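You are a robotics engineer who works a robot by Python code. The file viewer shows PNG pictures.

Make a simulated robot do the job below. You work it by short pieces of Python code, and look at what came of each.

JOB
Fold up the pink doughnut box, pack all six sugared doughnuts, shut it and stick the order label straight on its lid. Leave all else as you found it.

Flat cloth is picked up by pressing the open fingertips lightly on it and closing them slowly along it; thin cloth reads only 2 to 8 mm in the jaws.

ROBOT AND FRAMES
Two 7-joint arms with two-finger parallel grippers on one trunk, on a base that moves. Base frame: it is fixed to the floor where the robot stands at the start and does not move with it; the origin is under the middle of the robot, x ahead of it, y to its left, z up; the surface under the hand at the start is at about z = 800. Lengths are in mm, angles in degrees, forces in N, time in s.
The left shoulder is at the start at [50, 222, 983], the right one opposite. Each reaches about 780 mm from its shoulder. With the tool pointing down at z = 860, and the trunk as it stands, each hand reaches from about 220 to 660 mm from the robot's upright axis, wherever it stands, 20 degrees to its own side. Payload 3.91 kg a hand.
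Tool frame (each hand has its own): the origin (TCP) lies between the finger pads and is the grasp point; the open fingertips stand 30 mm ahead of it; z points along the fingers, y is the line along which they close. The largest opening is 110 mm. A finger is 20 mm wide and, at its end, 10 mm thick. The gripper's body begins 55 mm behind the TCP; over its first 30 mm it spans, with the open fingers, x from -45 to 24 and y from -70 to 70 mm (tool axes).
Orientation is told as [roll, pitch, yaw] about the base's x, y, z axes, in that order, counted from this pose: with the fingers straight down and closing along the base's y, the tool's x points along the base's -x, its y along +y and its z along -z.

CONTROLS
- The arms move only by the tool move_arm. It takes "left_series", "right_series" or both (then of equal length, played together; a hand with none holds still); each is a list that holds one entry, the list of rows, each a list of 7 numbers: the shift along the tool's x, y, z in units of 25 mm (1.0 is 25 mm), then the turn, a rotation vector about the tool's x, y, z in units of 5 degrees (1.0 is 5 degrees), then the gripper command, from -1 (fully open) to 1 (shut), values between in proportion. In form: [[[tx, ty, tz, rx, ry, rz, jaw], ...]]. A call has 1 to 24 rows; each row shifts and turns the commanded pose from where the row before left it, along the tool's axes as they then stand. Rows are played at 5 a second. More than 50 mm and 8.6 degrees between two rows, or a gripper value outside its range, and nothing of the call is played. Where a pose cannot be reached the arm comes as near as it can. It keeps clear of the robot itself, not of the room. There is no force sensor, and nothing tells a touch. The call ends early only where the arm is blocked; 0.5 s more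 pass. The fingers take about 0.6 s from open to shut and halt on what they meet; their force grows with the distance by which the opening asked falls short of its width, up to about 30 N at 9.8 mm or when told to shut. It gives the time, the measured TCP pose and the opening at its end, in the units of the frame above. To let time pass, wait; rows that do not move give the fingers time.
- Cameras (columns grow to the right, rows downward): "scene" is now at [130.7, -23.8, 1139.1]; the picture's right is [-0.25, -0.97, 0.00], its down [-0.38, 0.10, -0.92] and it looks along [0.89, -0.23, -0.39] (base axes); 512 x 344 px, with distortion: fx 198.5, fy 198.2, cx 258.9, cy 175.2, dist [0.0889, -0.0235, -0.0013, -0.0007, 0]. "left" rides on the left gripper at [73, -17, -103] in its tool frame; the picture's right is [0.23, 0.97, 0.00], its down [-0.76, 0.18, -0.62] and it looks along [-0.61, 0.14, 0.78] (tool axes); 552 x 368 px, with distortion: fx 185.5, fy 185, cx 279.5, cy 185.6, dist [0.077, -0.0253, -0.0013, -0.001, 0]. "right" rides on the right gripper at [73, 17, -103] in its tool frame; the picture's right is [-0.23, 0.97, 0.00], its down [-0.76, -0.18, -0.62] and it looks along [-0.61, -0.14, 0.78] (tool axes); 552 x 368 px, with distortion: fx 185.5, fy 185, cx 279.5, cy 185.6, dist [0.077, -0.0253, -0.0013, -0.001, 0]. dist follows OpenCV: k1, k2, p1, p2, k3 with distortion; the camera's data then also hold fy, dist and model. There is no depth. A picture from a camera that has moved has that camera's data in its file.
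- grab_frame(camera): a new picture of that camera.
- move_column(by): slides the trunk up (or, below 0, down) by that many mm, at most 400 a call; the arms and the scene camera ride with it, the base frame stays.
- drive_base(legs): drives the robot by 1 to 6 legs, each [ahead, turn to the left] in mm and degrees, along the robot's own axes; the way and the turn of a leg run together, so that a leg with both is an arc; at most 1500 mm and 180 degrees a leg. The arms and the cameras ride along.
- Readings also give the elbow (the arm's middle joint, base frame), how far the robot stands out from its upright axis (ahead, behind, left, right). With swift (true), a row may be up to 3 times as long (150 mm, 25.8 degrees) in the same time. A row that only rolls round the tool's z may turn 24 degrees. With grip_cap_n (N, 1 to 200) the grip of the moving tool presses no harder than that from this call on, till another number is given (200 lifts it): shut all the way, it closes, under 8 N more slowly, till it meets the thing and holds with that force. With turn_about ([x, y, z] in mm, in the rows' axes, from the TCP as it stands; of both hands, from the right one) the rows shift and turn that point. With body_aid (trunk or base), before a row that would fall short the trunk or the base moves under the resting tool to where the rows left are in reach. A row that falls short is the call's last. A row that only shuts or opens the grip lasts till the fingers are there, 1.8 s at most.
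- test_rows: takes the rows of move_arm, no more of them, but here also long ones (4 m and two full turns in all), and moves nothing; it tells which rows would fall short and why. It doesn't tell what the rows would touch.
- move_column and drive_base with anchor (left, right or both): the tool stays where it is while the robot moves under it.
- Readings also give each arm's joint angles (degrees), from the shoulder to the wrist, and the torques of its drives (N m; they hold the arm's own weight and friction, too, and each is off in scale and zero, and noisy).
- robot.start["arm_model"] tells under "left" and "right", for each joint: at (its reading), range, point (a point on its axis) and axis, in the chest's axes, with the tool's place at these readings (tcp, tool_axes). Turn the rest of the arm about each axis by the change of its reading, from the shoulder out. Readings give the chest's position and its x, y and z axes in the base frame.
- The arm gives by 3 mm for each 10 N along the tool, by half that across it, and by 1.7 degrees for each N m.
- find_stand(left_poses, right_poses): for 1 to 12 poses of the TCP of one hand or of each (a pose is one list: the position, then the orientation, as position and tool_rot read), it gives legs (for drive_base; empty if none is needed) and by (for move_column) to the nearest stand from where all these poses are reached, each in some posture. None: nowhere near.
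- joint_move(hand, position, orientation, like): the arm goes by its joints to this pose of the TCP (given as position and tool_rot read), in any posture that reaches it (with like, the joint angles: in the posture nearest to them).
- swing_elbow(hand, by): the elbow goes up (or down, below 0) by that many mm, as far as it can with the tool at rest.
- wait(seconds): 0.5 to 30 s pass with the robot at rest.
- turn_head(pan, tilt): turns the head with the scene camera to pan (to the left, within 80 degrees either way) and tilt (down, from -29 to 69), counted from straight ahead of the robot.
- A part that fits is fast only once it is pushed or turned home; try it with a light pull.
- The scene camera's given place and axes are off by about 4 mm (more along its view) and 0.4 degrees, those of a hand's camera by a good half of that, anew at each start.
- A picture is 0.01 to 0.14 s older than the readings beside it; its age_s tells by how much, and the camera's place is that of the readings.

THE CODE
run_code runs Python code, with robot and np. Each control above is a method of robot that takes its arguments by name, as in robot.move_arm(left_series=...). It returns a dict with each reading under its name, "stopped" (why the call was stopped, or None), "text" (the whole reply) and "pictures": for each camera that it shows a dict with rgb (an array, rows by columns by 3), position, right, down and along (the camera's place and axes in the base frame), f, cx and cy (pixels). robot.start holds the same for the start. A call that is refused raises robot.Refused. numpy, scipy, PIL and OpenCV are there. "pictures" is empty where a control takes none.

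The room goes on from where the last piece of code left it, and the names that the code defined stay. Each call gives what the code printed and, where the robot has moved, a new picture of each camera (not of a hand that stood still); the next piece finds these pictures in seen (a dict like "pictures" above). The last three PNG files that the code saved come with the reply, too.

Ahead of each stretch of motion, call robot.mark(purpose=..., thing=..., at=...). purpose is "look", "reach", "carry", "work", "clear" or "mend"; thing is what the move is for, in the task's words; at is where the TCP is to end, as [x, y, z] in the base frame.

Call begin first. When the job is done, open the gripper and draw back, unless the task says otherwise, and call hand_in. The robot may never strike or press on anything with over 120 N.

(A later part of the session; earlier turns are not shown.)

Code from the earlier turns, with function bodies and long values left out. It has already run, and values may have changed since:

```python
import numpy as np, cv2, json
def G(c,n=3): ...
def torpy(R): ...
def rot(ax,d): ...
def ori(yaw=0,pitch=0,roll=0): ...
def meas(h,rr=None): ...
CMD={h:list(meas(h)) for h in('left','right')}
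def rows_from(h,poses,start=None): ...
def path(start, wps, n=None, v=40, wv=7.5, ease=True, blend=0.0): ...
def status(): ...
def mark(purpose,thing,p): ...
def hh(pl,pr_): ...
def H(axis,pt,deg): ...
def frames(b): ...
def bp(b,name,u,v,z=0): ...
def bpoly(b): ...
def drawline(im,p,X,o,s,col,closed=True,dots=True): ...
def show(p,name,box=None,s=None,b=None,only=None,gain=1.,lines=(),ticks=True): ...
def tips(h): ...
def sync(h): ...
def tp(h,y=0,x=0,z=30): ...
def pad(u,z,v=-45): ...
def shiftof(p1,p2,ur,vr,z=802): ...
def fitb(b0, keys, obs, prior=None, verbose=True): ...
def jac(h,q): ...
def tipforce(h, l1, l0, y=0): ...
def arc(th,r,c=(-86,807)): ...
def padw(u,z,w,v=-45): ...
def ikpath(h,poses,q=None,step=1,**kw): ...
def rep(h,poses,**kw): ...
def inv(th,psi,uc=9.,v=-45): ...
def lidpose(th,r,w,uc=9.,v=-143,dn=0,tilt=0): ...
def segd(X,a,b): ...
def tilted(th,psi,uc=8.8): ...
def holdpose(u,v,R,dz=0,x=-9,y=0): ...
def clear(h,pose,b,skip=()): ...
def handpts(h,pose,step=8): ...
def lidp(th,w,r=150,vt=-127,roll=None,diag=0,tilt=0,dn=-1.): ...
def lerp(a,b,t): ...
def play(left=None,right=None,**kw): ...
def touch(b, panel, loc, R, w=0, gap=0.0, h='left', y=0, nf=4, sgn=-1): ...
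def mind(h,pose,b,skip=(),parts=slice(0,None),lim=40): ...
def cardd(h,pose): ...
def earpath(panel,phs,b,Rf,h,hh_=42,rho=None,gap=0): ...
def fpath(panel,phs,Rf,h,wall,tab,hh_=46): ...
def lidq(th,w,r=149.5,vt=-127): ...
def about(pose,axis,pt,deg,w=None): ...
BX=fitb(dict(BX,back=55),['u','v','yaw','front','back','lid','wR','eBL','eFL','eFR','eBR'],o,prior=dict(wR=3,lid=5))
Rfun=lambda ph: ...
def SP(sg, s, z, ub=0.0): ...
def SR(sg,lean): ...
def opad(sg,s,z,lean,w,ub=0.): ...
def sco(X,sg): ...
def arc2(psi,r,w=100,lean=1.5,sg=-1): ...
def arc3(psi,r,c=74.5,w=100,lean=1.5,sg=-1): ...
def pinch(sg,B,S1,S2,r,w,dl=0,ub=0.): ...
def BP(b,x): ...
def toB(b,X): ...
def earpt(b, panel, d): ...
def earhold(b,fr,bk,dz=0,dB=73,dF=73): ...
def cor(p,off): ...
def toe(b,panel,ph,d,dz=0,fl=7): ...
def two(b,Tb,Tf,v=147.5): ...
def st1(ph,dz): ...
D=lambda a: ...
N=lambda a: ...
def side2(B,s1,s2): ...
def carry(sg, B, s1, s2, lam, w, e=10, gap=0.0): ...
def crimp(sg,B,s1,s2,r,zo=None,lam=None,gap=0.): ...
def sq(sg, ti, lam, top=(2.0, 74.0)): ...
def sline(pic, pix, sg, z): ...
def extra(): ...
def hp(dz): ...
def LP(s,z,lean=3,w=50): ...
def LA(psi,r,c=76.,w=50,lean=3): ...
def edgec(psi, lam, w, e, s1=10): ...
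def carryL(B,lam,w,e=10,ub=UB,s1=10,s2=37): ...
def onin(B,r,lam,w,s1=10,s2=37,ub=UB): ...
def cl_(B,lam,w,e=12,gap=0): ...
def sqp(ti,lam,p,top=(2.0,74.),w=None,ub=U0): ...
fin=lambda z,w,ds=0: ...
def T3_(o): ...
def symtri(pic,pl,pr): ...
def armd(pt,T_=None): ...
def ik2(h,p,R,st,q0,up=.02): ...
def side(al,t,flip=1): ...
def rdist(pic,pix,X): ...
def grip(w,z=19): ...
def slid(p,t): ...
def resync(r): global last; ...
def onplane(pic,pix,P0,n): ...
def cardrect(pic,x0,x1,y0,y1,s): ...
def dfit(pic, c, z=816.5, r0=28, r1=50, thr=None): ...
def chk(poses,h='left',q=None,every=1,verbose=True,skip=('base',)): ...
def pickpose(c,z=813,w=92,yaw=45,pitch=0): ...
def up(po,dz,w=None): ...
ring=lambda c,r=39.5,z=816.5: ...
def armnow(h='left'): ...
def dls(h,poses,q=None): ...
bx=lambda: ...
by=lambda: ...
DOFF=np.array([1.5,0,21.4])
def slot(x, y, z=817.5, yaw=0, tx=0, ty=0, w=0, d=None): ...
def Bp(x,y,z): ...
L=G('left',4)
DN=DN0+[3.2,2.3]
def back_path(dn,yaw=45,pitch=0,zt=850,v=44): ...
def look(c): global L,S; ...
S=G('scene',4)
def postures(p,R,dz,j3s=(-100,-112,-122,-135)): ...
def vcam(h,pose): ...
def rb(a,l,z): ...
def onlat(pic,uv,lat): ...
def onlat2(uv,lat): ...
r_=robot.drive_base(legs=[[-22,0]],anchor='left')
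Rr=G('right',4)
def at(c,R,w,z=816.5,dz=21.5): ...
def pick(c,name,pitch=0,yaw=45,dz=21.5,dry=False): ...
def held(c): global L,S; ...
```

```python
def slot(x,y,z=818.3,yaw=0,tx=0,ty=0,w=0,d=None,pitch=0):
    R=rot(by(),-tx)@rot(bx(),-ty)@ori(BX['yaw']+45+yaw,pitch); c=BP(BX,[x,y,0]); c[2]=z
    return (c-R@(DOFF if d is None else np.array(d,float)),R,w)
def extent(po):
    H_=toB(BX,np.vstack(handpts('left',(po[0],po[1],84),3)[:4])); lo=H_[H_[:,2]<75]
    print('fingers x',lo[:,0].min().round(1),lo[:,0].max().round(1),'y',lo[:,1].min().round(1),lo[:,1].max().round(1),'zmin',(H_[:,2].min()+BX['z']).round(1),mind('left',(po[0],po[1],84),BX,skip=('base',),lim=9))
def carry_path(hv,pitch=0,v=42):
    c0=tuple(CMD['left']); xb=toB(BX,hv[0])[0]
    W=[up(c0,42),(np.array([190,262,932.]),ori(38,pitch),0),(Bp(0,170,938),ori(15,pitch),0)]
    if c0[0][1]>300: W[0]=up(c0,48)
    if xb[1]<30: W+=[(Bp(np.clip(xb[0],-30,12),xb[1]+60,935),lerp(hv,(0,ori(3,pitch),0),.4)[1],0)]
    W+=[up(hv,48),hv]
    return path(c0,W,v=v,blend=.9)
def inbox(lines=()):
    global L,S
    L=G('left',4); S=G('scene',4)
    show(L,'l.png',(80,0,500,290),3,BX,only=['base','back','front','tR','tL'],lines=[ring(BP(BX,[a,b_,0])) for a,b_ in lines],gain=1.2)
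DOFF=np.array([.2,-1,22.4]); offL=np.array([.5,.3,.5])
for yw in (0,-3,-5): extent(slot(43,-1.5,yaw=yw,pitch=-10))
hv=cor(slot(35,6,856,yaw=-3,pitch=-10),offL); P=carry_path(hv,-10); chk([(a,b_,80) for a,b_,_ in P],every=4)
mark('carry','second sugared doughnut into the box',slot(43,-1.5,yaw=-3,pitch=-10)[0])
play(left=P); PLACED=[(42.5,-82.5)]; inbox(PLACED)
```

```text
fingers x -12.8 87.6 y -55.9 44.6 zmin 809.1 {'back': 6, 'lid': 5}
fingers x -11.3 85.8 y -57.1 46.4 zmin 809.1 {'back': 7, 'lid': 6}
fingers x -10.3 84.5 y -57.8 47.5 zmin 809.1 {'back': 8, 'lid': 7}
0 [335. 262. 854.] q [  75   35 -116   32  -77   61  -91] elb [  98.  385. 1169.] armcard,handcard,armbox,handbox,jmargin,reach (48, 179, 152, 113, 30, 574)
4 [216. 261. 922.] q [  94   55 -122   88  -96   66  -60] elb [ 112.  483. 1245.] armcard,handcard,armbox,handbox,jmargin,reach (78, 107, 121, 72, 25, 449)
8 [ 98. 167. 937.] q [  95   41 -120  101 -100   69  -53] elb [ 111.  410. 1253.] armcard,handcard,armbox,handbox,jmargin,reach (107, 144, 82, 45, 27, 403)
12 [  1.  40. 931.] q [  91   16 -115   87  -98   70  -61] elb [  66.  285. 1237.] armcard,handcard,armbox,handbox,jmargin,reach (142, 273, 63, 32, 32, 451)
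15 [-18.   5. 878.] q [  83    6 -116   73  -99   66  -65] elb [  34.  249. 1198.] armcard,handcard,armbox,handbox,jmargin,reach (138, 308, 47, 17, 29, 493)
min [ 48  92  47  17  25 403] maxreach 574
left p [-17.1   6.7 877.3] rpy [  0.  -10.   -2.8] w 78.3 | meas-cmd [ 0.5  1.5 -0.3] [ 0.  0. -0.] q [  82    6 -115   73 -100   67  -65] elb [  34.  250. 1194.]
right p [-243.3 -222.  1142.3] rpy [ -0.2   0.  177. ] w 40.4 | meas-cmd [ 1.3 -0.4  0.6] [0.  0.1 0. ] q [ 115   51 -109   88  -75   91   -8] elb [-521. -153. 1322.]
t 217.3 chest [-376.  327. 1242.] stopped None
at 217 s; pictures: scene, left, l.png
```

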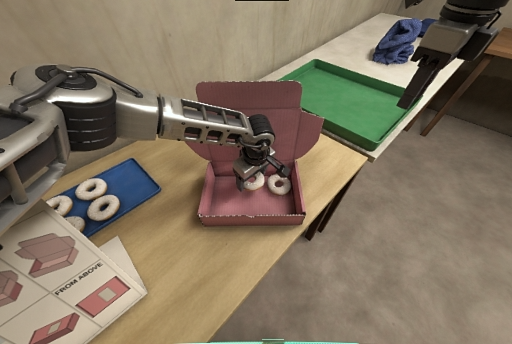

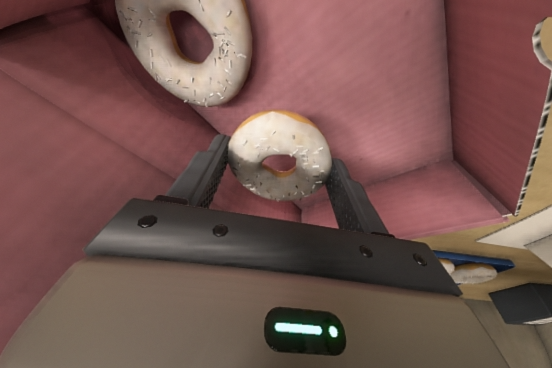

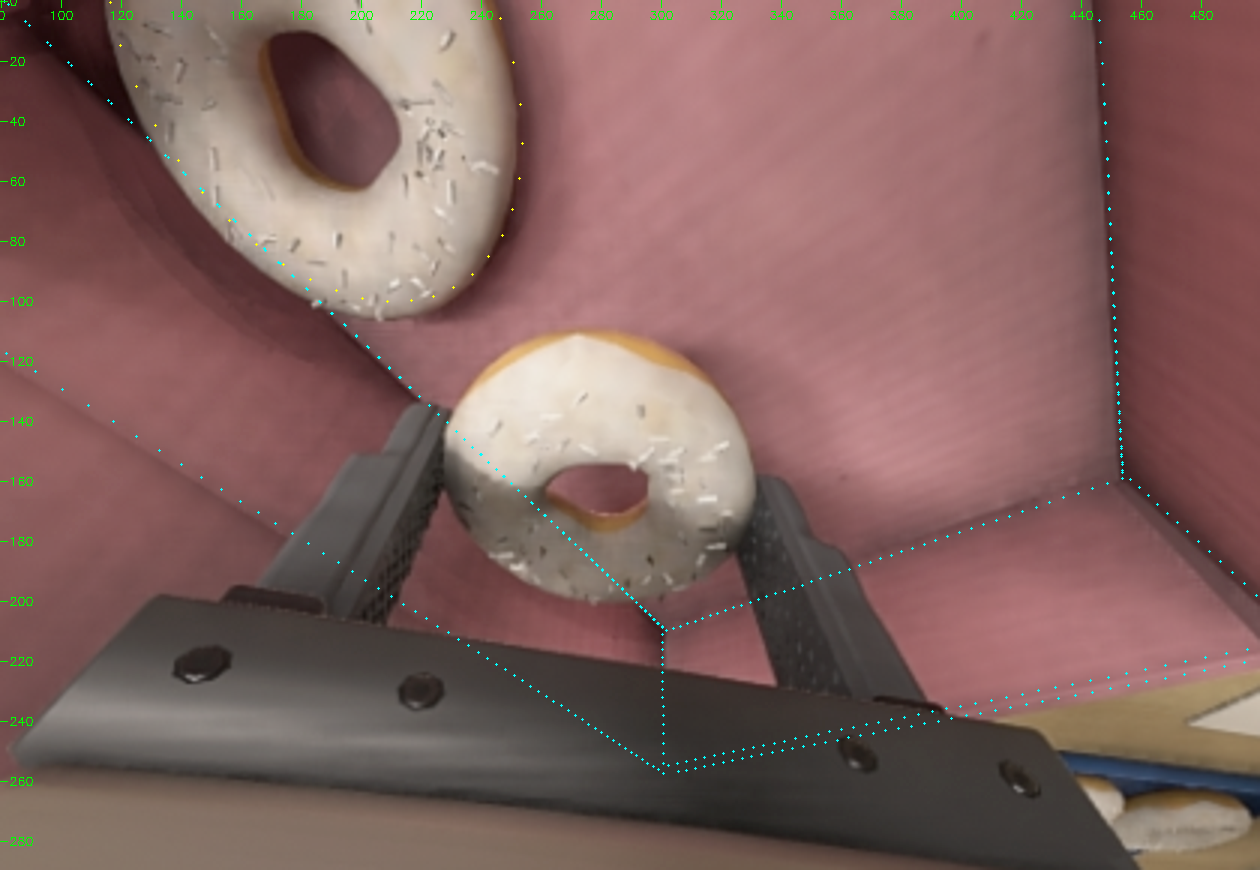

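```python
def place(x,y,ax,ay,wo=84,**kw):
    g=cor(slot(x,y,**kw),offL); g1=cor(slot(x+ax,y+ay,**dict(kw,z=kw.get('z',818.3)+6)),offL)
    P=path(tuple(CMD['left']),[g1,g],v=16,blend=.3)
    ok=play(left=P+[(g[0],g[1],wo)]); PLACED.append((x,y)); inbox(PLACED); return ok
offL=np.array([.5,.8,.2])
place(44.5,-2,-1.5,3,yaw=-3,pitch=-10,wo=83.5)
```

```text
left p [-17.7  -8.2 840.5] rpy [  0.  -10.   -2.8] w 83.6 | meas-cmd [-1.2 -0.6  0.3] [ 0.  0. -0.] q [  77    2 -116   62 -101   64  -69] elb [  14.  240. 1166.]
right p [-243.3 -222.  1142.2] rpy [ -0.2   0.  177. ] w 40.4 | meas-cmd [ 1.3 -0.4  0.5] [0.  0.1 0. ] q [ 115   51 -109   88  -75   91   -8] elb [-521. -153. 1322.]
t 218.7 chest [-376.  327. 1242.] stopped None
at 219 s; pictures: scene, left, l.png
```

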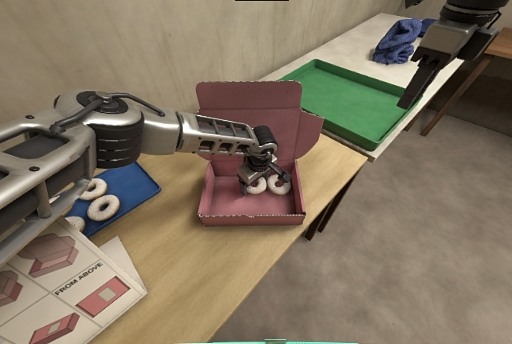

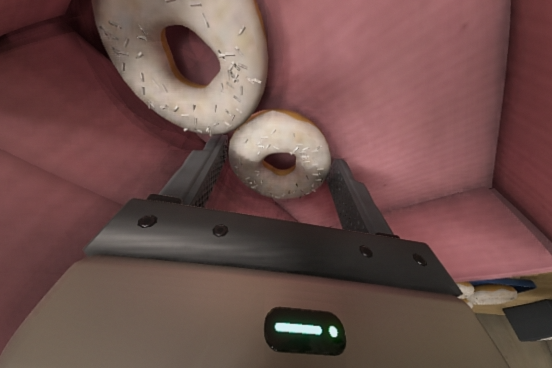

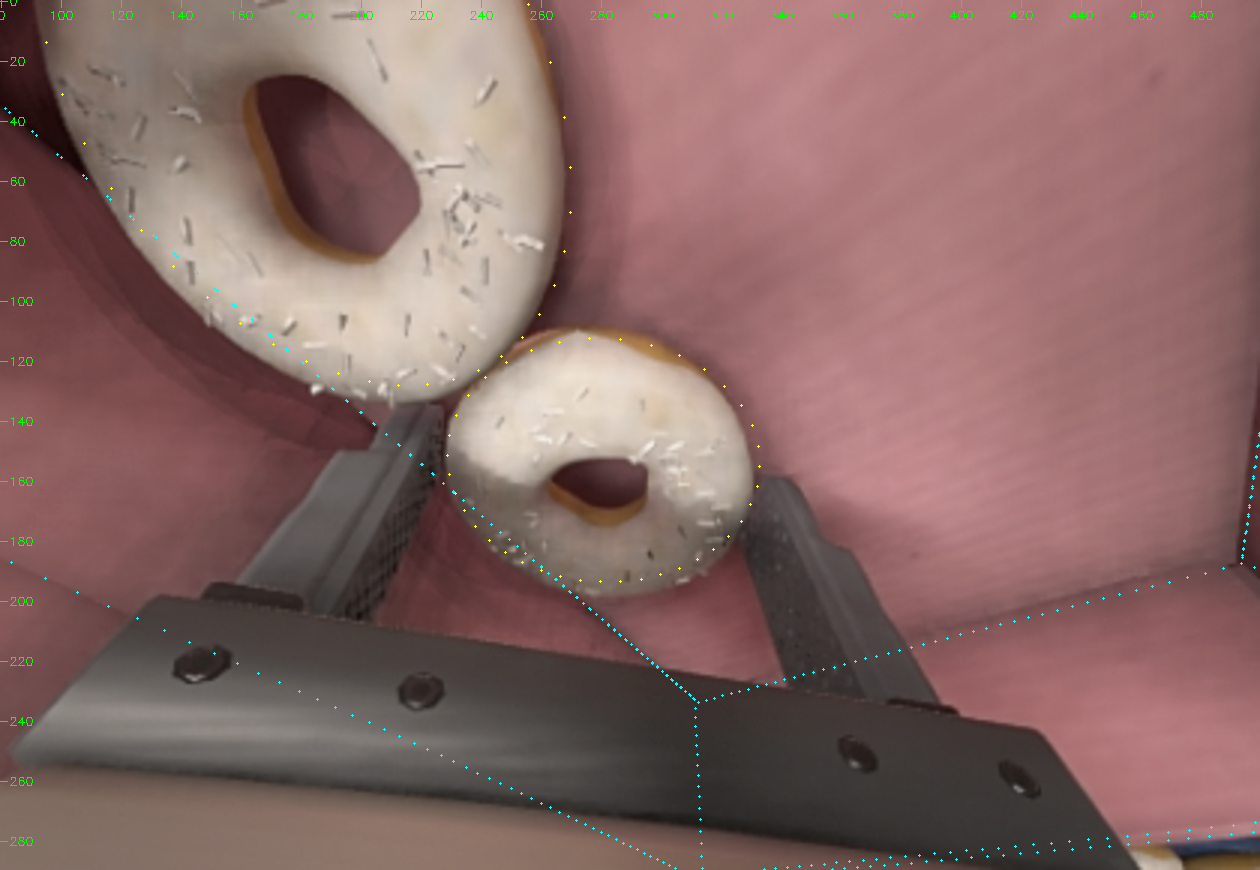

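```python
def back_path(dn,yaw=45,pitch=0,zt=850,v=44,axis=False):
    c0=tuple(CMD['left']); xb=toB(BX,c0[0])[0]; a=(c0[0]+(-c0[1][:,2] if axis else np.array([0,0,1.]))*30,c0[1],c0[2])
    hov=cor(at(dn,ori(yaw,pitch),92,zt+8.5),offL); p0=torpy(c0[1])[1]
    W=[(Bp(np.clip(xb[0],-28,22),np.clip(xb[1]+12,-60,85),928),ori(3,p0),c0[2]),(Bp(0,172,934),ori(15,(p0+pitch)/2),88),(np.array([188,262,922.]),ori(37,pitch),92),hov]
    return path(c0,[a],n=2,ease=False)+path(a,W,v=v,blend=.9)
offL=np.array([0,.2,.3])
P=back_path(DN[4],pitch=-6); _=chk(P,every=3)
mark('reach','third sugared doughnut',pickpose(DN[4],809)[0])
if play(left=P): c=look(DN[4])
```

```text
0 [-16.  -8. 855.] q [  79    3 -115   66 -100   66  -68] elb [  20.  240. 1177.] armcard,handcard,armbox,handbox,jmargin,reach (135, 319, 36, 5, 26, 514)
3 [-17.  13. 912.] q [  86    9 -113   79  -98   71  -59] elb [  46.  259. 1215.] armcard,handcard,armbox,handbox,jmargin,reach (141, 299, 53, 20, 32, 478)
6 [ 48. 107. 932.] q [  91   30 -115   96  -99   70  -54] elb [  99.  352. 1240.] armcard,handcard,armbox,handbox,jmargin,reach (123, 202, 68, 27, 32, 420)
9 [131. 202. 928.] q [  93   49 -118  100  -99   68  -56] elb [ 115.  452. 1243.] armcard,handcard,armbox,handbox,jmargin,reach (82, 113, 97, 55, 29, 409)
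12 [224. 285. 912.] q [  91   60 -119   87  -94   64  -67] elb [ 109.  508. 1235.] armcard,handcard,armbox,handbox,jmargin,reach (71, 95, 149, 97, 28, 453)
15 [322. 347. 884.] q [  83   57 -116   58  -82   60  -89] elb [ 110.  493. 1211.] armcard,handcard,armbox,handbox,jmargin,reach (84, 152, 231, 177, 31, 532)
16 [336. 356. 880.] q [  81   55 -116   52  -79   60  -93] elb [ 110.  485. 1204.] armcard,handcard,armbox,handbox,jmargin,reach (81, 164, 245, 192, 31, 544)
min [ 67  92  36   5  26 406] maxreach 544
left p [336.9 358.3 879.7] rpy [-0.1 -5.9 45.1] w 92.6 | meas-cmd [1.4 2.  0.1] [-0.1  0.   0.1] q [  81   55 -116   51  -78   60  -94] elb [ 110.  487. 1201.]
right p [-243.2 -222.1 1142.2] rpy [ -0.2   0.  177. ] w 40.4 | meas-cmd [ 1.4 -0.6  0.5] [0.  0.1 0. ] q [ 115   51 -109   88  -74   92   -8] elb [-523. -152. 1321.]
t 222.5 chest [-378.  328. 1239.] stopped None
doughnut (array([337.6, 358.4]), np.float64(79.3), 60, np.float64(1.0)) arm-card 80
at 223 s; pictures: scene, left, l.png
```

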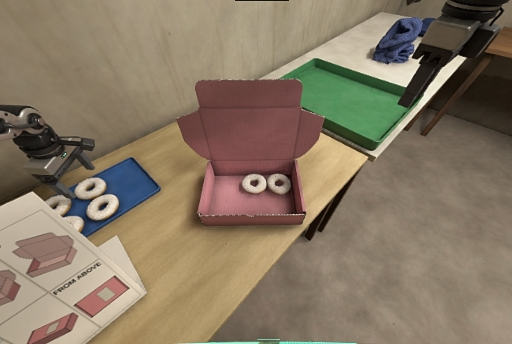

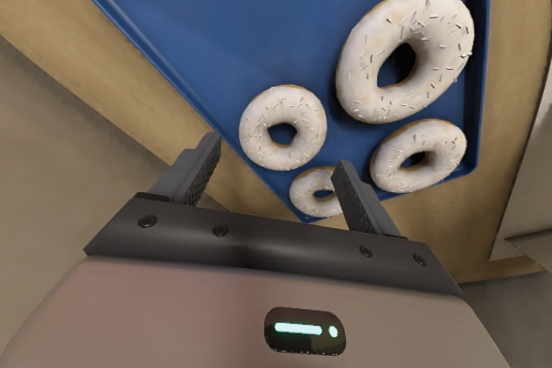

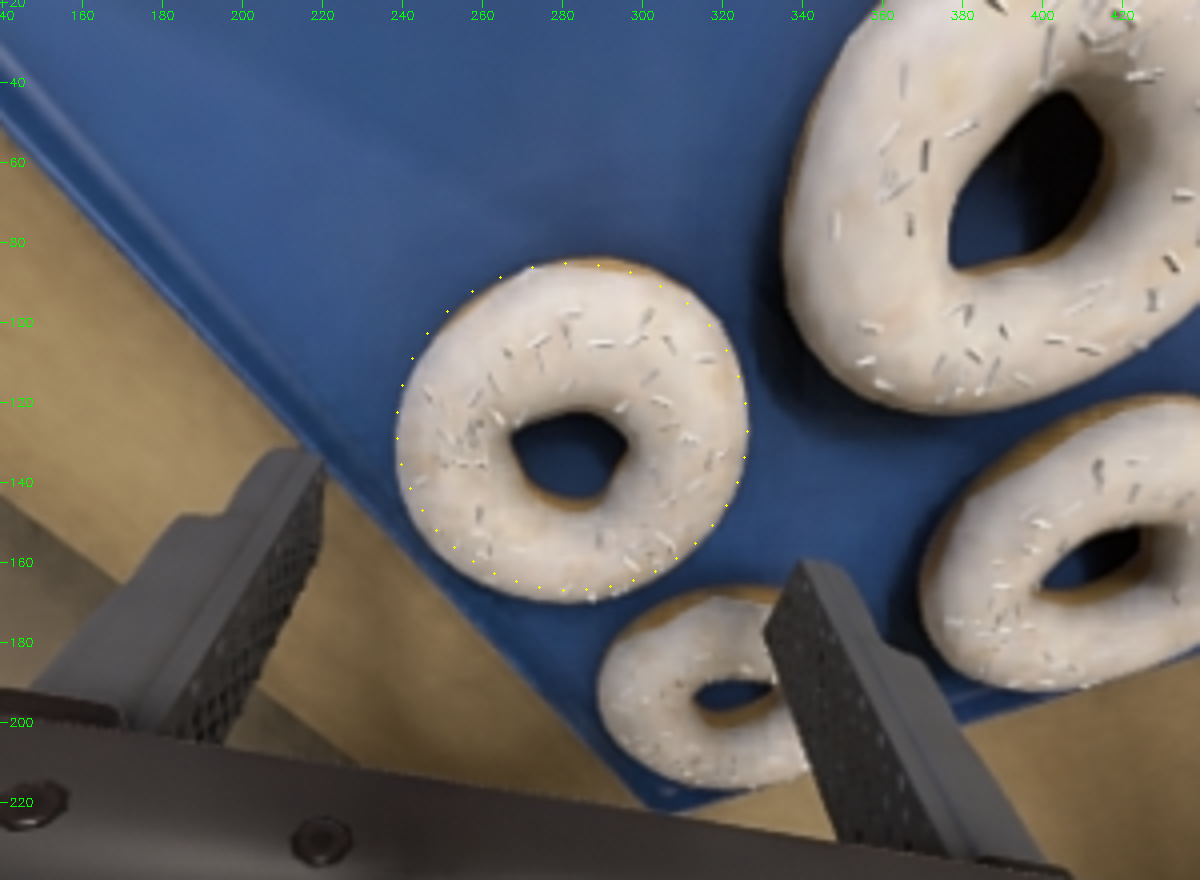

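```python
d=pick(c,'third sugared doughnut',pitch=-6)
if d is not None and 75<meas('left')[2]<84:
    DOFF=np.array([d[0],np.clip(d[1],-1,1),d[2]]); offL=np.array([.5,.8,.2])
    for a in ((43,81,0,0),(43,81,-2,0),(43,81,-2,-1)): extent(slot(a[0],a[1],yaw=a[2],ty=a[3],pitch=-6))
    hv=cor(slot(34,77,858,yaw=-2,pitch=-6),offL); P=carry_path(hv,-6); chk([(a,b_,80) for a,b_,_ in P],every=4)
    mark('carry','third sugared doughnut into the box',slot(43,81,yaw=-2,pitch=-6)[0])
    play(left=P); inbox(PLACED)
```

```text
every row is in reach
left p [335.4 357.3 838.1] rpy [-0.1 -6.  45.1] w 73.3 | meas-cmd [0.7 2.5 0.3] [-0.1 -0.1  0.1] q [  74   50 -115   43  -75   57  -97] elb [ 105.  466. 1174.]
right p [-243.3 -222.  1142.2] rpy [ -0.2   0.  177. ] w 40.4 | meas-cmd [ 1.3 -0.4  0.5] [0.  0.1 0. ] q [ 115   51 -109   88  -74   92   -8] elb [-523. -152. 1321.]
t 225.6 chest [-378.  328. 1239.] stopped None
fit (array([336.2, 357.9]), np.float64(78.8), 50, np.float64(1.0)) in tool [ 1.3 -0.1 21.6] w 73.3 arm-card 53
at 226 s; pictures: scene, left, l.png
```

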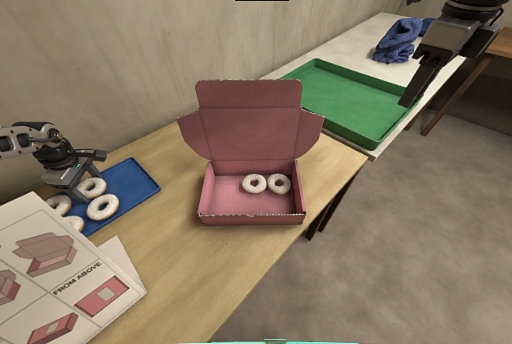

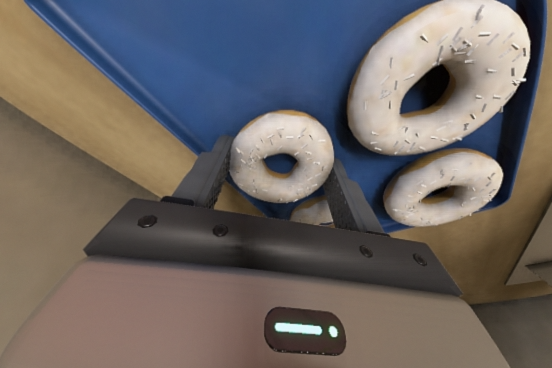

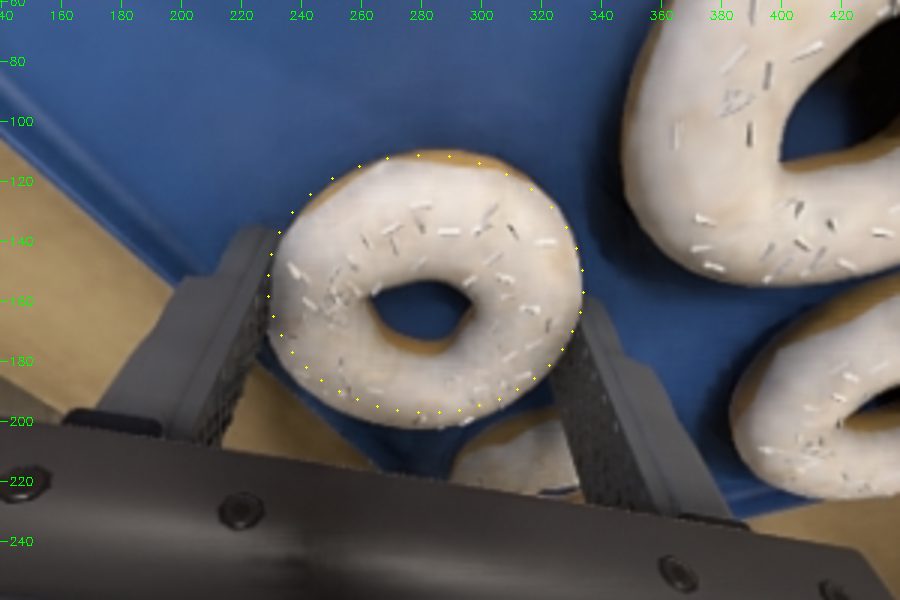

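```python
DOFF=np.array([d[0],np.clip(d[1],-1,1),d[2]]); offL=np.array([.5,1.2,.2])
for a in ((43,81,0,0),(43,81,-2,0),(43,81,-2,-1)): extent(slot(a[0],a[1],yaw=a[2],ty=a[3],pitch=-6))
hv=cor(slot(34,77,858,yaw=-2,pitch=-6),offL); P=carry_path(hv,-6); chk([(a,b_,80) for a,b_,_ in P],every=4)
mark('carry','third sugared doughnut into the box',slot(43,81,yaw=-2,pitch=-6)[0])
play(left=P); inbox(PLACED)
```

```text
fingers x -8.5 90.3 y 29.7 128.5 zmin 809.0 {'back': 3, 'lid': 0, 'tL': 8, 'iL': 5}
fingers x -7.5 89.1 y 28.7 129.6 zmin 809.0 {'back': 4, 'lid': 2, 'eBL': 8, 'tL': 6, 'iL': 5}
fingers x -7.5 89.1 y 27.7 129.2 zmin 808.3 {'back': 4, 'lid': 3, 'tL': 8, 'iL': 6}
0 [335. 355. 854.] q [  77   52 -115   47  -77   58  -95] elb [ 108.  473. 1186.] armcard,handcard,armbox,handbox,jmargin,reach (64, 162, 240, 190, 32, 553)
4 [237. 292. 917.] q [  93   60 -121   85  -92   64  -69] elb [ 107.  509. 1238.] armcard,handcard,armbox,handbox,jmargin,reach (79, 102, 160, 102, 26, 460)
8 [119. 188. 936.] q [  95   47 -119  100  -96   68  -57] elb [ 113.  441. 1249.] armcard,handcard,armbox,handbox,jmargin,reach (93, 123, 95, 53, 28, 408)
12 [ 39.  64. 918.] q [  90   23 -115   86  -95   67  -71] elb [  83.  318. 1229.] armcard,handcard,armbox,handbox,jmargin,reach (122, 247, 42, 15, 32, 455)
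14 [ 34.  54. 879.] q [  85   19 -116   80  -97   63  -71] elb [  73.  302. 1205.] armcard,handcard,armbox,handbox,jmargin,reach (106, 256, 36, 12, 31, 473)
min [ 64  90  36  12  26 408] maxreach 553
left p [ 35.2  54.7 878.3] rpy [-0.1 -6.  -1.7] w 73.3 | meas-cmd [ 0.8  0.4 -1.1] [-0.1  0.   0.1] q [  84   19 -116   80  -98   63  -71] elb [  77.  306. 1202.]
right p [-243.1 -221.8 1142.3] rpy [ -0.2   0.  177. ] w 40.4 | meas-cmd [ 1.5 -0.3  0.6] [0.  0.1 0. ] q [ 115   51 -109   88  -75   91   -8] elb [-524. -149. 1321.]
t 229.0 chest [-376.  326. 1244.] stopped None
at 229 s; pictures: scene, left, l.png
```

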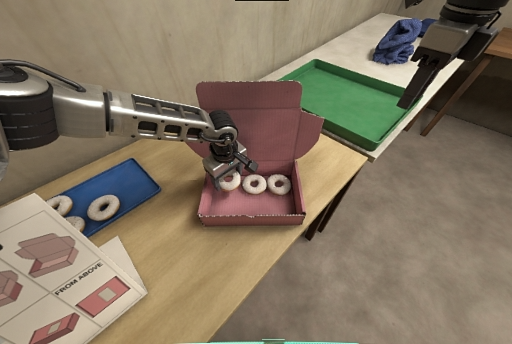

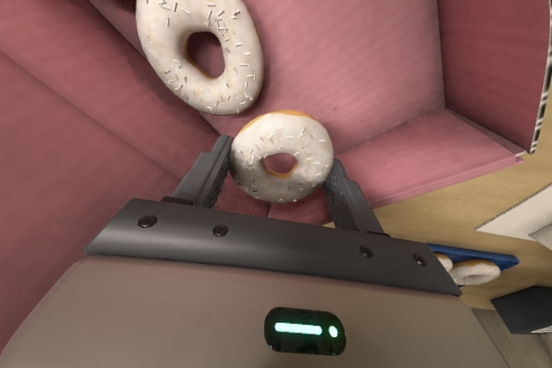

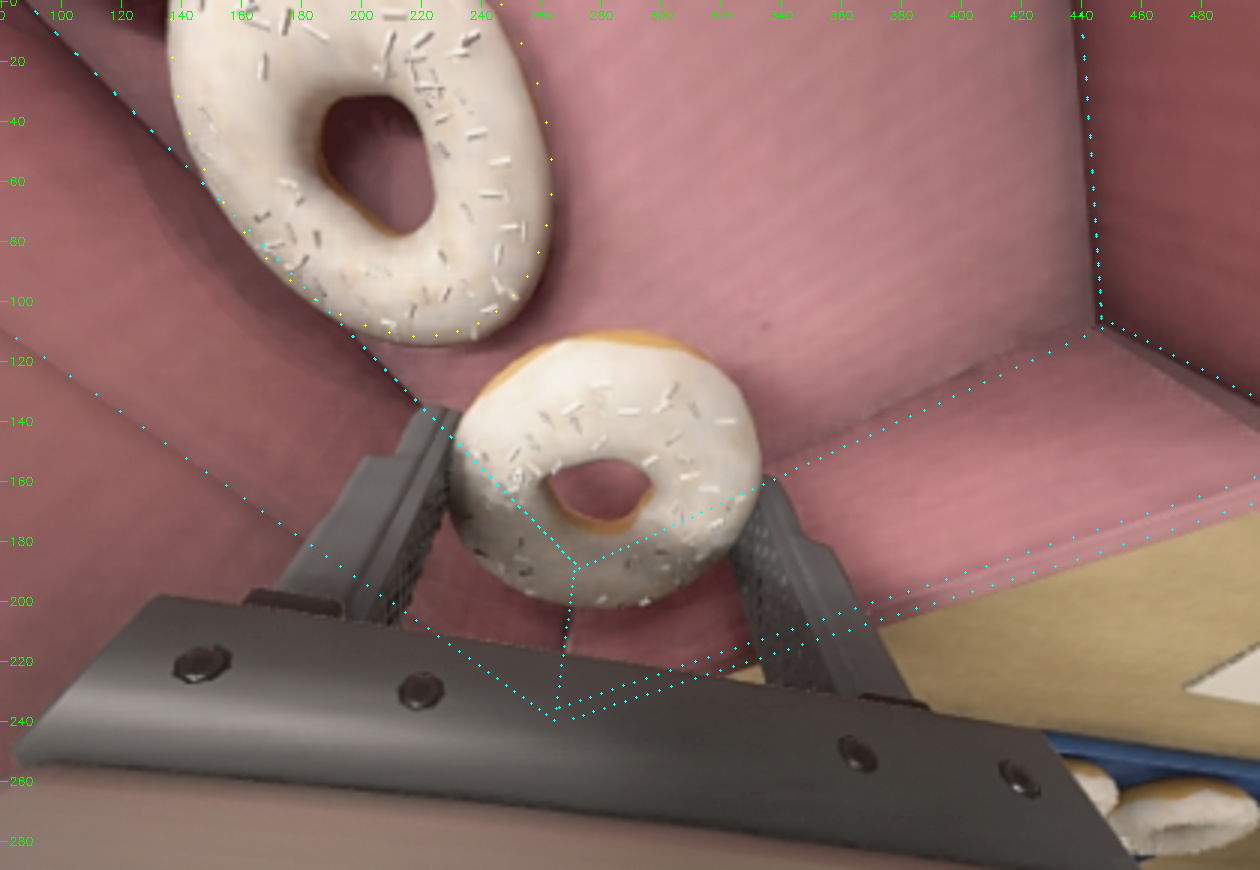

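```python
offL=np.array([.5,.8,-.2])
ok=place(43,81.5,-1.5,0,yaw=-2,ty=-1,pitch=-6,wo=81.5)
import shutil; shutil.copy('l.png','l0.png')
if ok:
    P=back_path(DN[1],pitch=0); _=chk(P,every=3)
    mark('reach','fourth sugared doughnut',pickpose(DN[1],809)[0])
    if play(left=P): c=look(DN[1])
```

```text
left p [ 45.1  53.2 839.1] rpy [ 0.8 -6.6 -1.9] w 82.0 | meas-cmd [ 1.4  1.9 -1. ] [ 0.1  0.1 -0. ] q [  79   16 -117   72  -98   61  -74] elb [  61.  294. 1180.]
right p [-243.3 -222.  1142.2] rpy [ -0.2   0.  177. ] w 40.4 | meas-cmd [ 1.3 -0.4  0.5] [0.  0.1 0. ] q [ 115   51 -109   88  -75   91   -8] elb [-524. -149. 1321.]
t 230.9 chest [-376.  326. 1244.] stopped None
0 [ 44.  51. 855.] q [  81   17 -117   75  -98   62  -73] elb [  67.  294. 1190.] armcard,handcard,armbox,handbox,jmargin,reach (97, 259, 25, 2, 30, 490)
3 [ 39.  69. 911.] q [  88   23 -115   87  -97   67  -65] elb [  85.  318. 1227.] armcard,handcard,armbox,handbox,jmargin,reach (119, 241, 46, 9, 32, 452)
6 [ 94. 162. 932.] q [  92   43 -117   99  -95   66  -60] elb [ 114.  419. 1244.] armcard,handcard,armbox,handbox,jmargin,reach (98, 146, 78, 34, 30, 412)
9 [177. 252. 922.] q [  92   59 -118   94  -91   64  -65] elb [ 110.  502. 1240.] armcard,handcard,armbox,handbox,jmargin,reach (68, 90, 131, 95, 29, 430)
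12 [235. 343. 886.] q [  87   68 -119   84  -88   58  -75] elb [  98.  547. 1228.] armcard,handcard,armbox,handbox,jmargin,reach (67, 76, 214, 156, 28, 462)
13 [242. 357. 880.] q [  86   69 -119   82  -86   57  -77] elb [  96.  551. 1226.] armcard,handcard,armbox,handbox,jmargin,reach (67, 77, 228, 169, 28, 468)
min [ 66  76  25   2  28 412] maxreach 490
left p [243.9 359.  879.4] rpy [-0.1 -0.2 45.2] w 91.9 | meas-cmd [ 1.6  2.2 -0.8] [ 0.1 -0.2  0.2] q [  85   69 -118   82  -87   58  -77] elb [  95.  551. 1223.]
right p [-243.3 -222.  1142.2] rpy [ -0.2   0.  177. ] w 40.4 | meas-cmd [ 1.3 -0.4  0.5] [0.  0.1 0. ] q [ 115   51 -109   88  -75   91   -8] elb [-524. -149. 1321.]
t 234.3 chest [-376.  326. 1244.] stopped None
doughnut (array([243.2, 358.2]), np.float64(80.5), 60, np.float64(1.2)) arm-card 67
at 234 s; pictures: scene, left, l0.png, l.png
```

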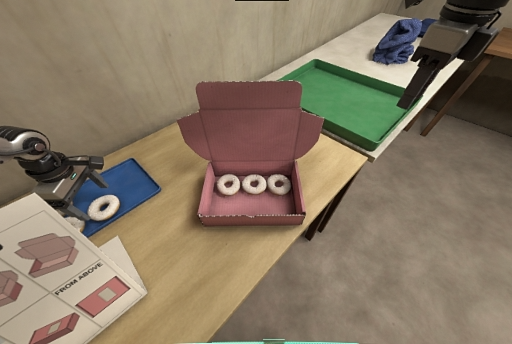

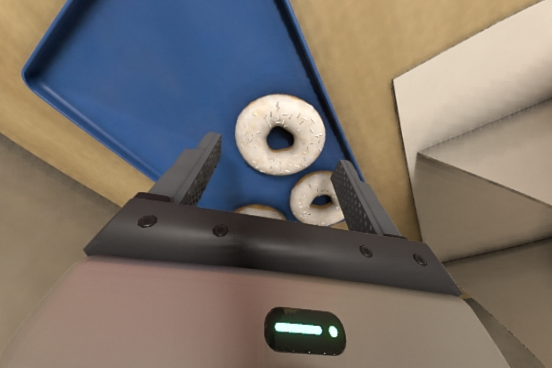

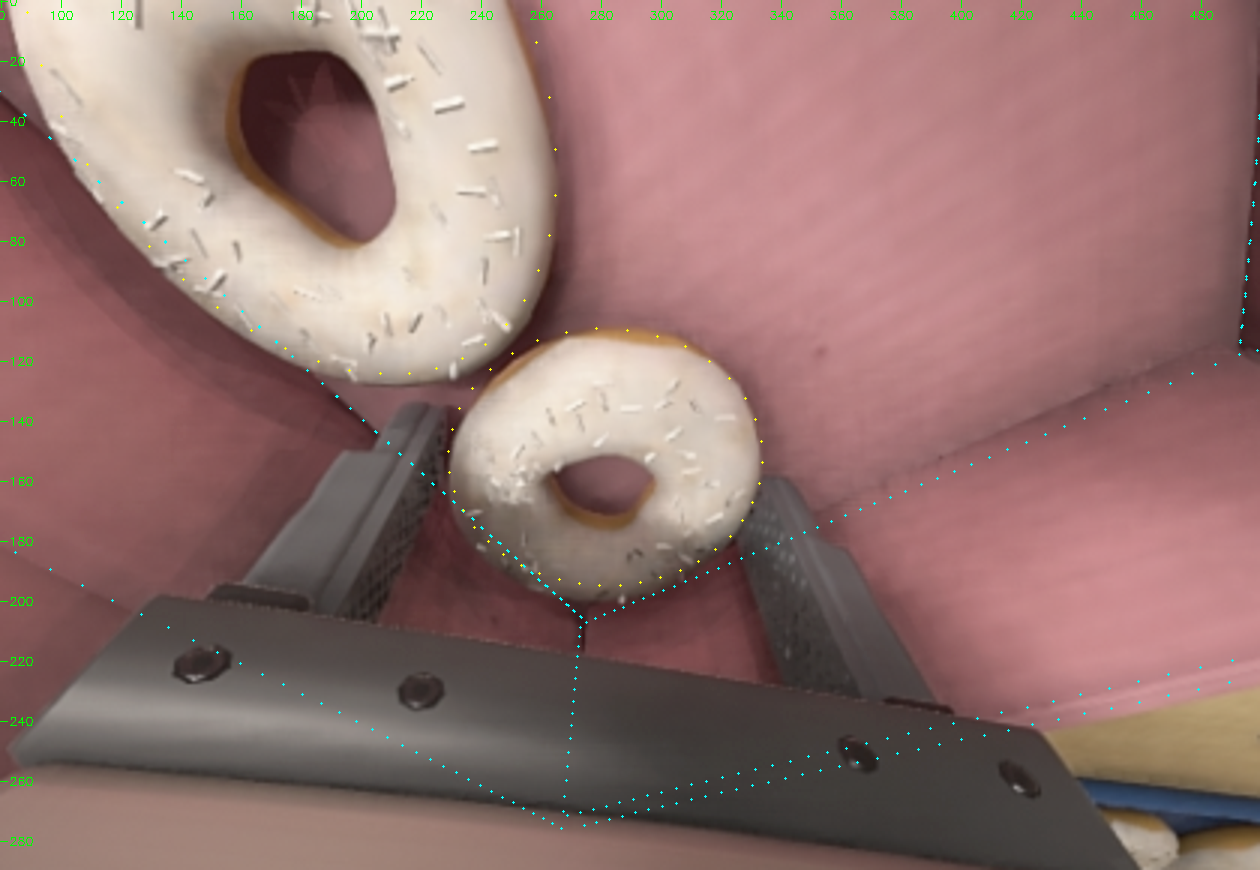

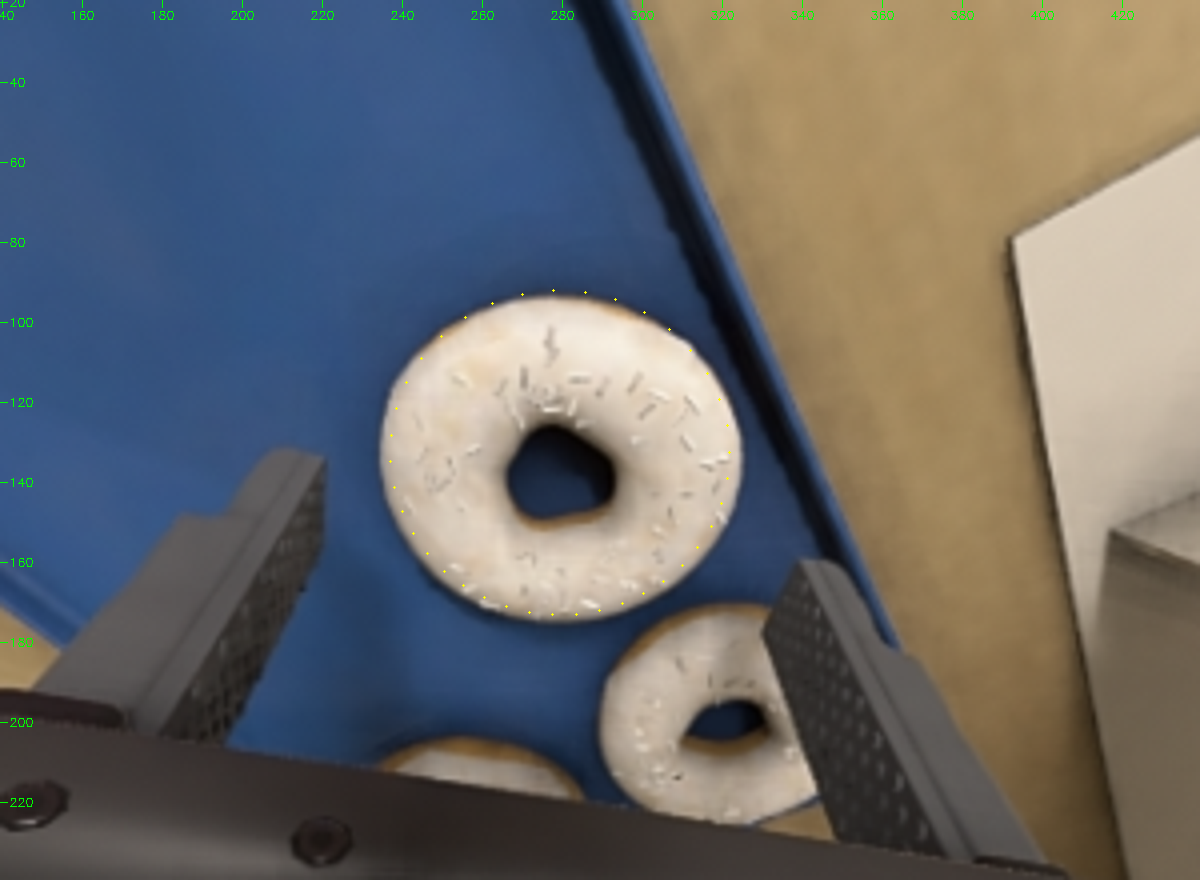

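```python
def pick(c,name,pitch=0,yaw=45,dz=21.5,w=90):
    off=meas('left')[0]-CMD['left'][0]; off[2]=np.clip(off[2],-1.5,1.5)
    g=cor(at(c,ori(yaw,pitch),w,dz=dz),off)
    w0=CMD['left'][2]; g=(g[0],g[1],w0 if abs(w-w0)<3 else w)
    P=path(tuple(CMD['left']),[(g[0]-g[1][:,2]*22,g[1],g[2]),g],v=20); P=[(a,b_,g[2]) for a,b_,_ in P]
    t=robot.test_rows(left_series=[rows_from('left',P)])['text']; print(t)
    if 'every row is in reach' not in t: return None
    mark('reach',name,g[0]+off)
    if not play(left=P+[(g[0],g[1],0)],grip_cap_n=4): return None
    return held(c)
d=pick(c,'fourth sugared doughnut',w=92,dz=21)
if d is not None and 72<meas('left')[2]<88:
    shutil.copy('l.png','l0.png')
    DOFF=np.array([d[0],np.clip(d[1],-1,1),d[2]]); offL=np.array([.7,1.,-.3])
    extent(slot(-42,-1,yaw=-8))
    hv=cor(slot(-35,0,858,yaw=-8),offL); P=carry_path(hv,0); chk([(a,b_,80) for a,b_,_ in P],every=4)
    mark('carry','fourth sugared doughnut into the box',slot(-42,-1,yaw=-8)[0])
    play(left=P); inbox(PLACED)
```

```text
every row is in reach
left p [243.  356.1 836.2] rpy [-0.1 -0.2 45.2] w 75.5 | meas-cmd [ 1.4  0.1 -2.1] [ 0.1 -0.2  0.2] q [  80   64 -121   76  -84   51  -79] elb [ 101.  532. 1208.]
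right p [-243.3 -222.  1142.2] rpy [ -0.2   0.  177. ] w 40.4 | meas-cmd [ 1.3 -0.4  0.5] [0.  0.1 0. ] q [ 115   51 -109   88  -75   91   -8] elb [-524. -149. 1321.]
t 237.4 chest [-376.  328. 1242.] stopped None
fit (array([242.7, 357.7]), np.float64(78.5), 49, np.float64(1.1)) in tool [-0.9  1.4 19.7] w 75.5 arm-card 48
fingers x -85.2 1.0 y -54.5 49.8 zmin 808.0 {}
0 [242. 356. 855.] q [  83   66 -121   79  -85   53  -78] elb [ 100.  540. 1216.] armcard,handcard,armbox,handbox,jmargin,reach (55, 69, 224, 168, 26, 477)
4 [182. 256. 930.] q [  94   60 -118   93  -90   65  -65] elb [ 109.  507. 1243.] armcard,handcard,armbox,handbox,jmargin,reach (74, 87, 140, 92, 29, 431)
8 [ 67. 141. 937.] q [  93   39 -116   98  -91   66  -63] elb [ 111.  401. 1245.] armcard,handcard,armbox,handbox,jmargin,reach (109, 165, 70, 33, 31, 413)
12 [-61.  55. 918.] q [  88   16 -113   92  -93   66  -65] elb [  66.  286. 1225.] armcard,handcard,armbox,handbox,jmargin,reach (131, 266, 92, 28, 34, 434)
14 [-69.  47. 878.] q [  83   12 -115   87  -96   63  -65] elb [  54.  273. 1200.] armcard,handcard,armbox,handbox,jmargin,reach (119, 271, 89, 20, 32, 452)
min [ 55  69  70  20  26 411] maxreach 477
left p [-66.7  47.4 879.2] rpy [-0.4 -0.1 -7.6] w 75.6 | meas-cmd [ 2.3 -0.   1.2] [-0.4 -0.   0.2] q [  83   12 -115   88  -96   63  -65] elb [  54.  277. 1199.]
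right p [-243.1 -221.8 1142.3] rpy [ -0.2   0.  177. ] w 40.4 | meas-cmd [ 1.5 -0.3  0.6] [0.  0.1 0. ] q [ 115   51 -109   88  -74   91   -8] elb [-527. -149. 1322.]
t 240.8 chest [-377.  328. 1242.] stopped None
at 241 s; pictures: scene, left, l0.png, l.png
```

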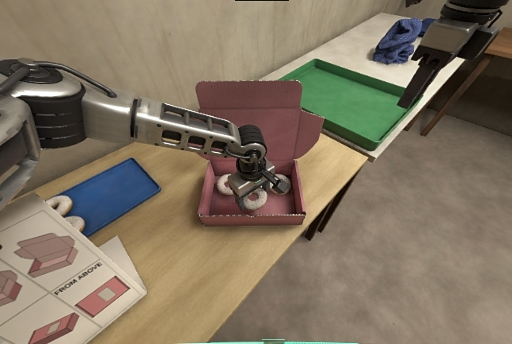

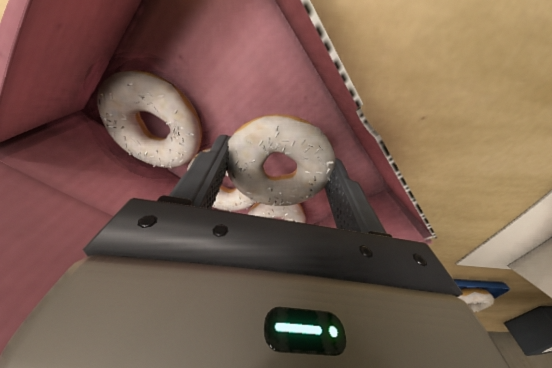

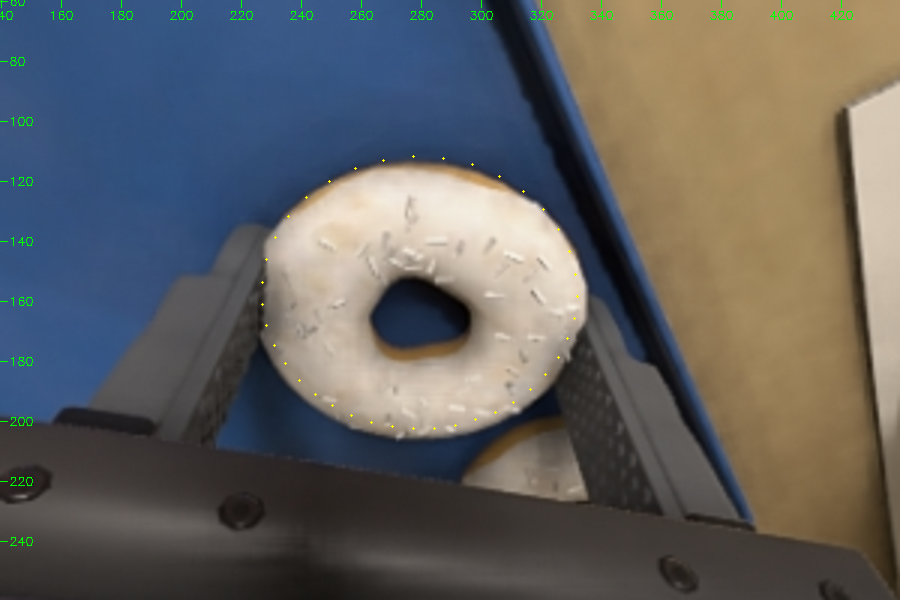

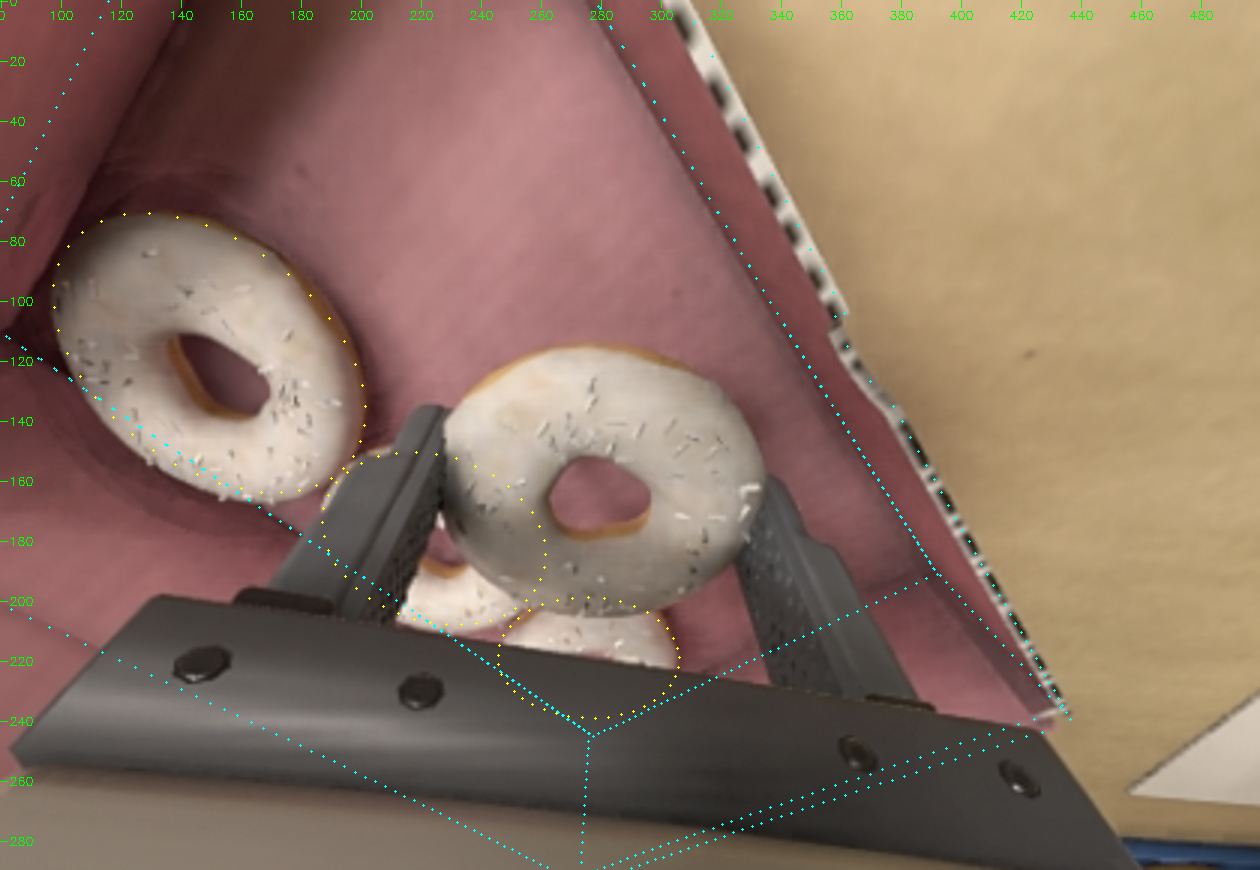

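```python
offL=np.array([1.2,.9,0]); DOFF[2]=21
ok=place(-39.5,0,-1,0,yaw=-8,wo=84)
shutil.copy('l.png','l0.png')
if ok:
    P=back_path(DN[0],pitch=0); q1=chk(P,every=3)
    mark('reach','fifth sugared doughnut',pickpose(DN[0],809)[0])
    if play(left=P): c=look(DN[0])
```

```text
left p [-71.8  52.3 838.7] rpy [-0.4 -0.1 -7.6] w 83.0 | meas-cmd [ 0.9  1.5 -0.6] [-0.4 -0.   0.2] q [  79   11 -117   84  -99   60  -65] elb [  44.  272. 1174.]
right p [-243.3 -222.  1142.2] rpy [ -0.2   0.  177. ] w 40.4 | meas-cmd [ 1.3 -0.4  0.5] [0.  0.1 0. ] q [ 115   51 -109   88  -74   91   -8] elb [-527. -149. 1322.]
t 242.6 chest [-377.  328. 1242.] stopped None
0 [-73.  51. 854.] q [  81   11 -116   85  -98   61  -64] elb [  49.  272. 1184.] armcard,handcard,armbox,handbox,jmargin,reach (110, 264, 92, 12, 31, 458)
3 [-55.  55. 912.] q [  87   16 -113   92  -94   66  -57] elb [  67.  289. 1219.] armcard,handcard,armbox,handbox,jmargin,reach (125, 262, 88, 24, 34, 437)
6 [ 43. 121. 932.] q [  91   35 -114   98  -92   66  -60] elb [ 106.  378. 1239.] armcard,handcard,armbox,handbox,jmargin,reach (113, 186, 67, 29, 33, 416)
9 [138. 210. 927.] q [  92   53 -117   96  -91   65  -64] elb [ 114.  470. 1240.] armcard,handcard,armbox,handbox,jmargin,reach (77, 106, 102, 61, 30, 420)
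12 [204. 318. 910.] q [  91   68 -119   93  -91   62  -71] elb [  97.  550. 1235.] armcard,handcard,armbox,handbox,jmargin,reach (62, 66, 190, 137, 28, 433)
15 [236. 434. 884.] q [  89   81 -122   87  -88   57  -85] elb [  68.  609. 1230.] armcard,handcard,armbox,handbox,jmargin,reach (58, 75, 301, 245, 25, 452)
16 [241. 450. 880.] q [  88   82 -122   85  -87   56  -87] elb [  64.  614. 1229.] armcard,handcard,armbox,handbox,jmargin,reach (57, 76, 317, 262, 25, 458)
min [ 57  61  67  12  25 415] maxreach 458
left p [243.1 450.4 878.4] rpy [-0.3  0.2 44.7] w 91.9 | meas-cmd [ 2.4  0.3 -1.6] [-0.4 -0.1 -0.3] q [  84   82 -118   84  -87   56  -88] elb [  65.  612. 1230.]
right p [-243.3 -222.  1142.2] rpy [ -0.2   0.  177. ] w 40.4 | meas-cmd [ 1.3 -0.4  0.5] [0.  0.1 0. ] q [ 115   51 -109   88  -75   91   -8] elb [-522. -154. 1318.]
t 246.5 chest [-376.  327. 1243.] stopped None
doughnut (array([243. , 452.4]), np.float64(79.5), 60, np.float64(0.9)) arm-card 57
at 246 s; pictures: scene, left, l0.png, l.png
```

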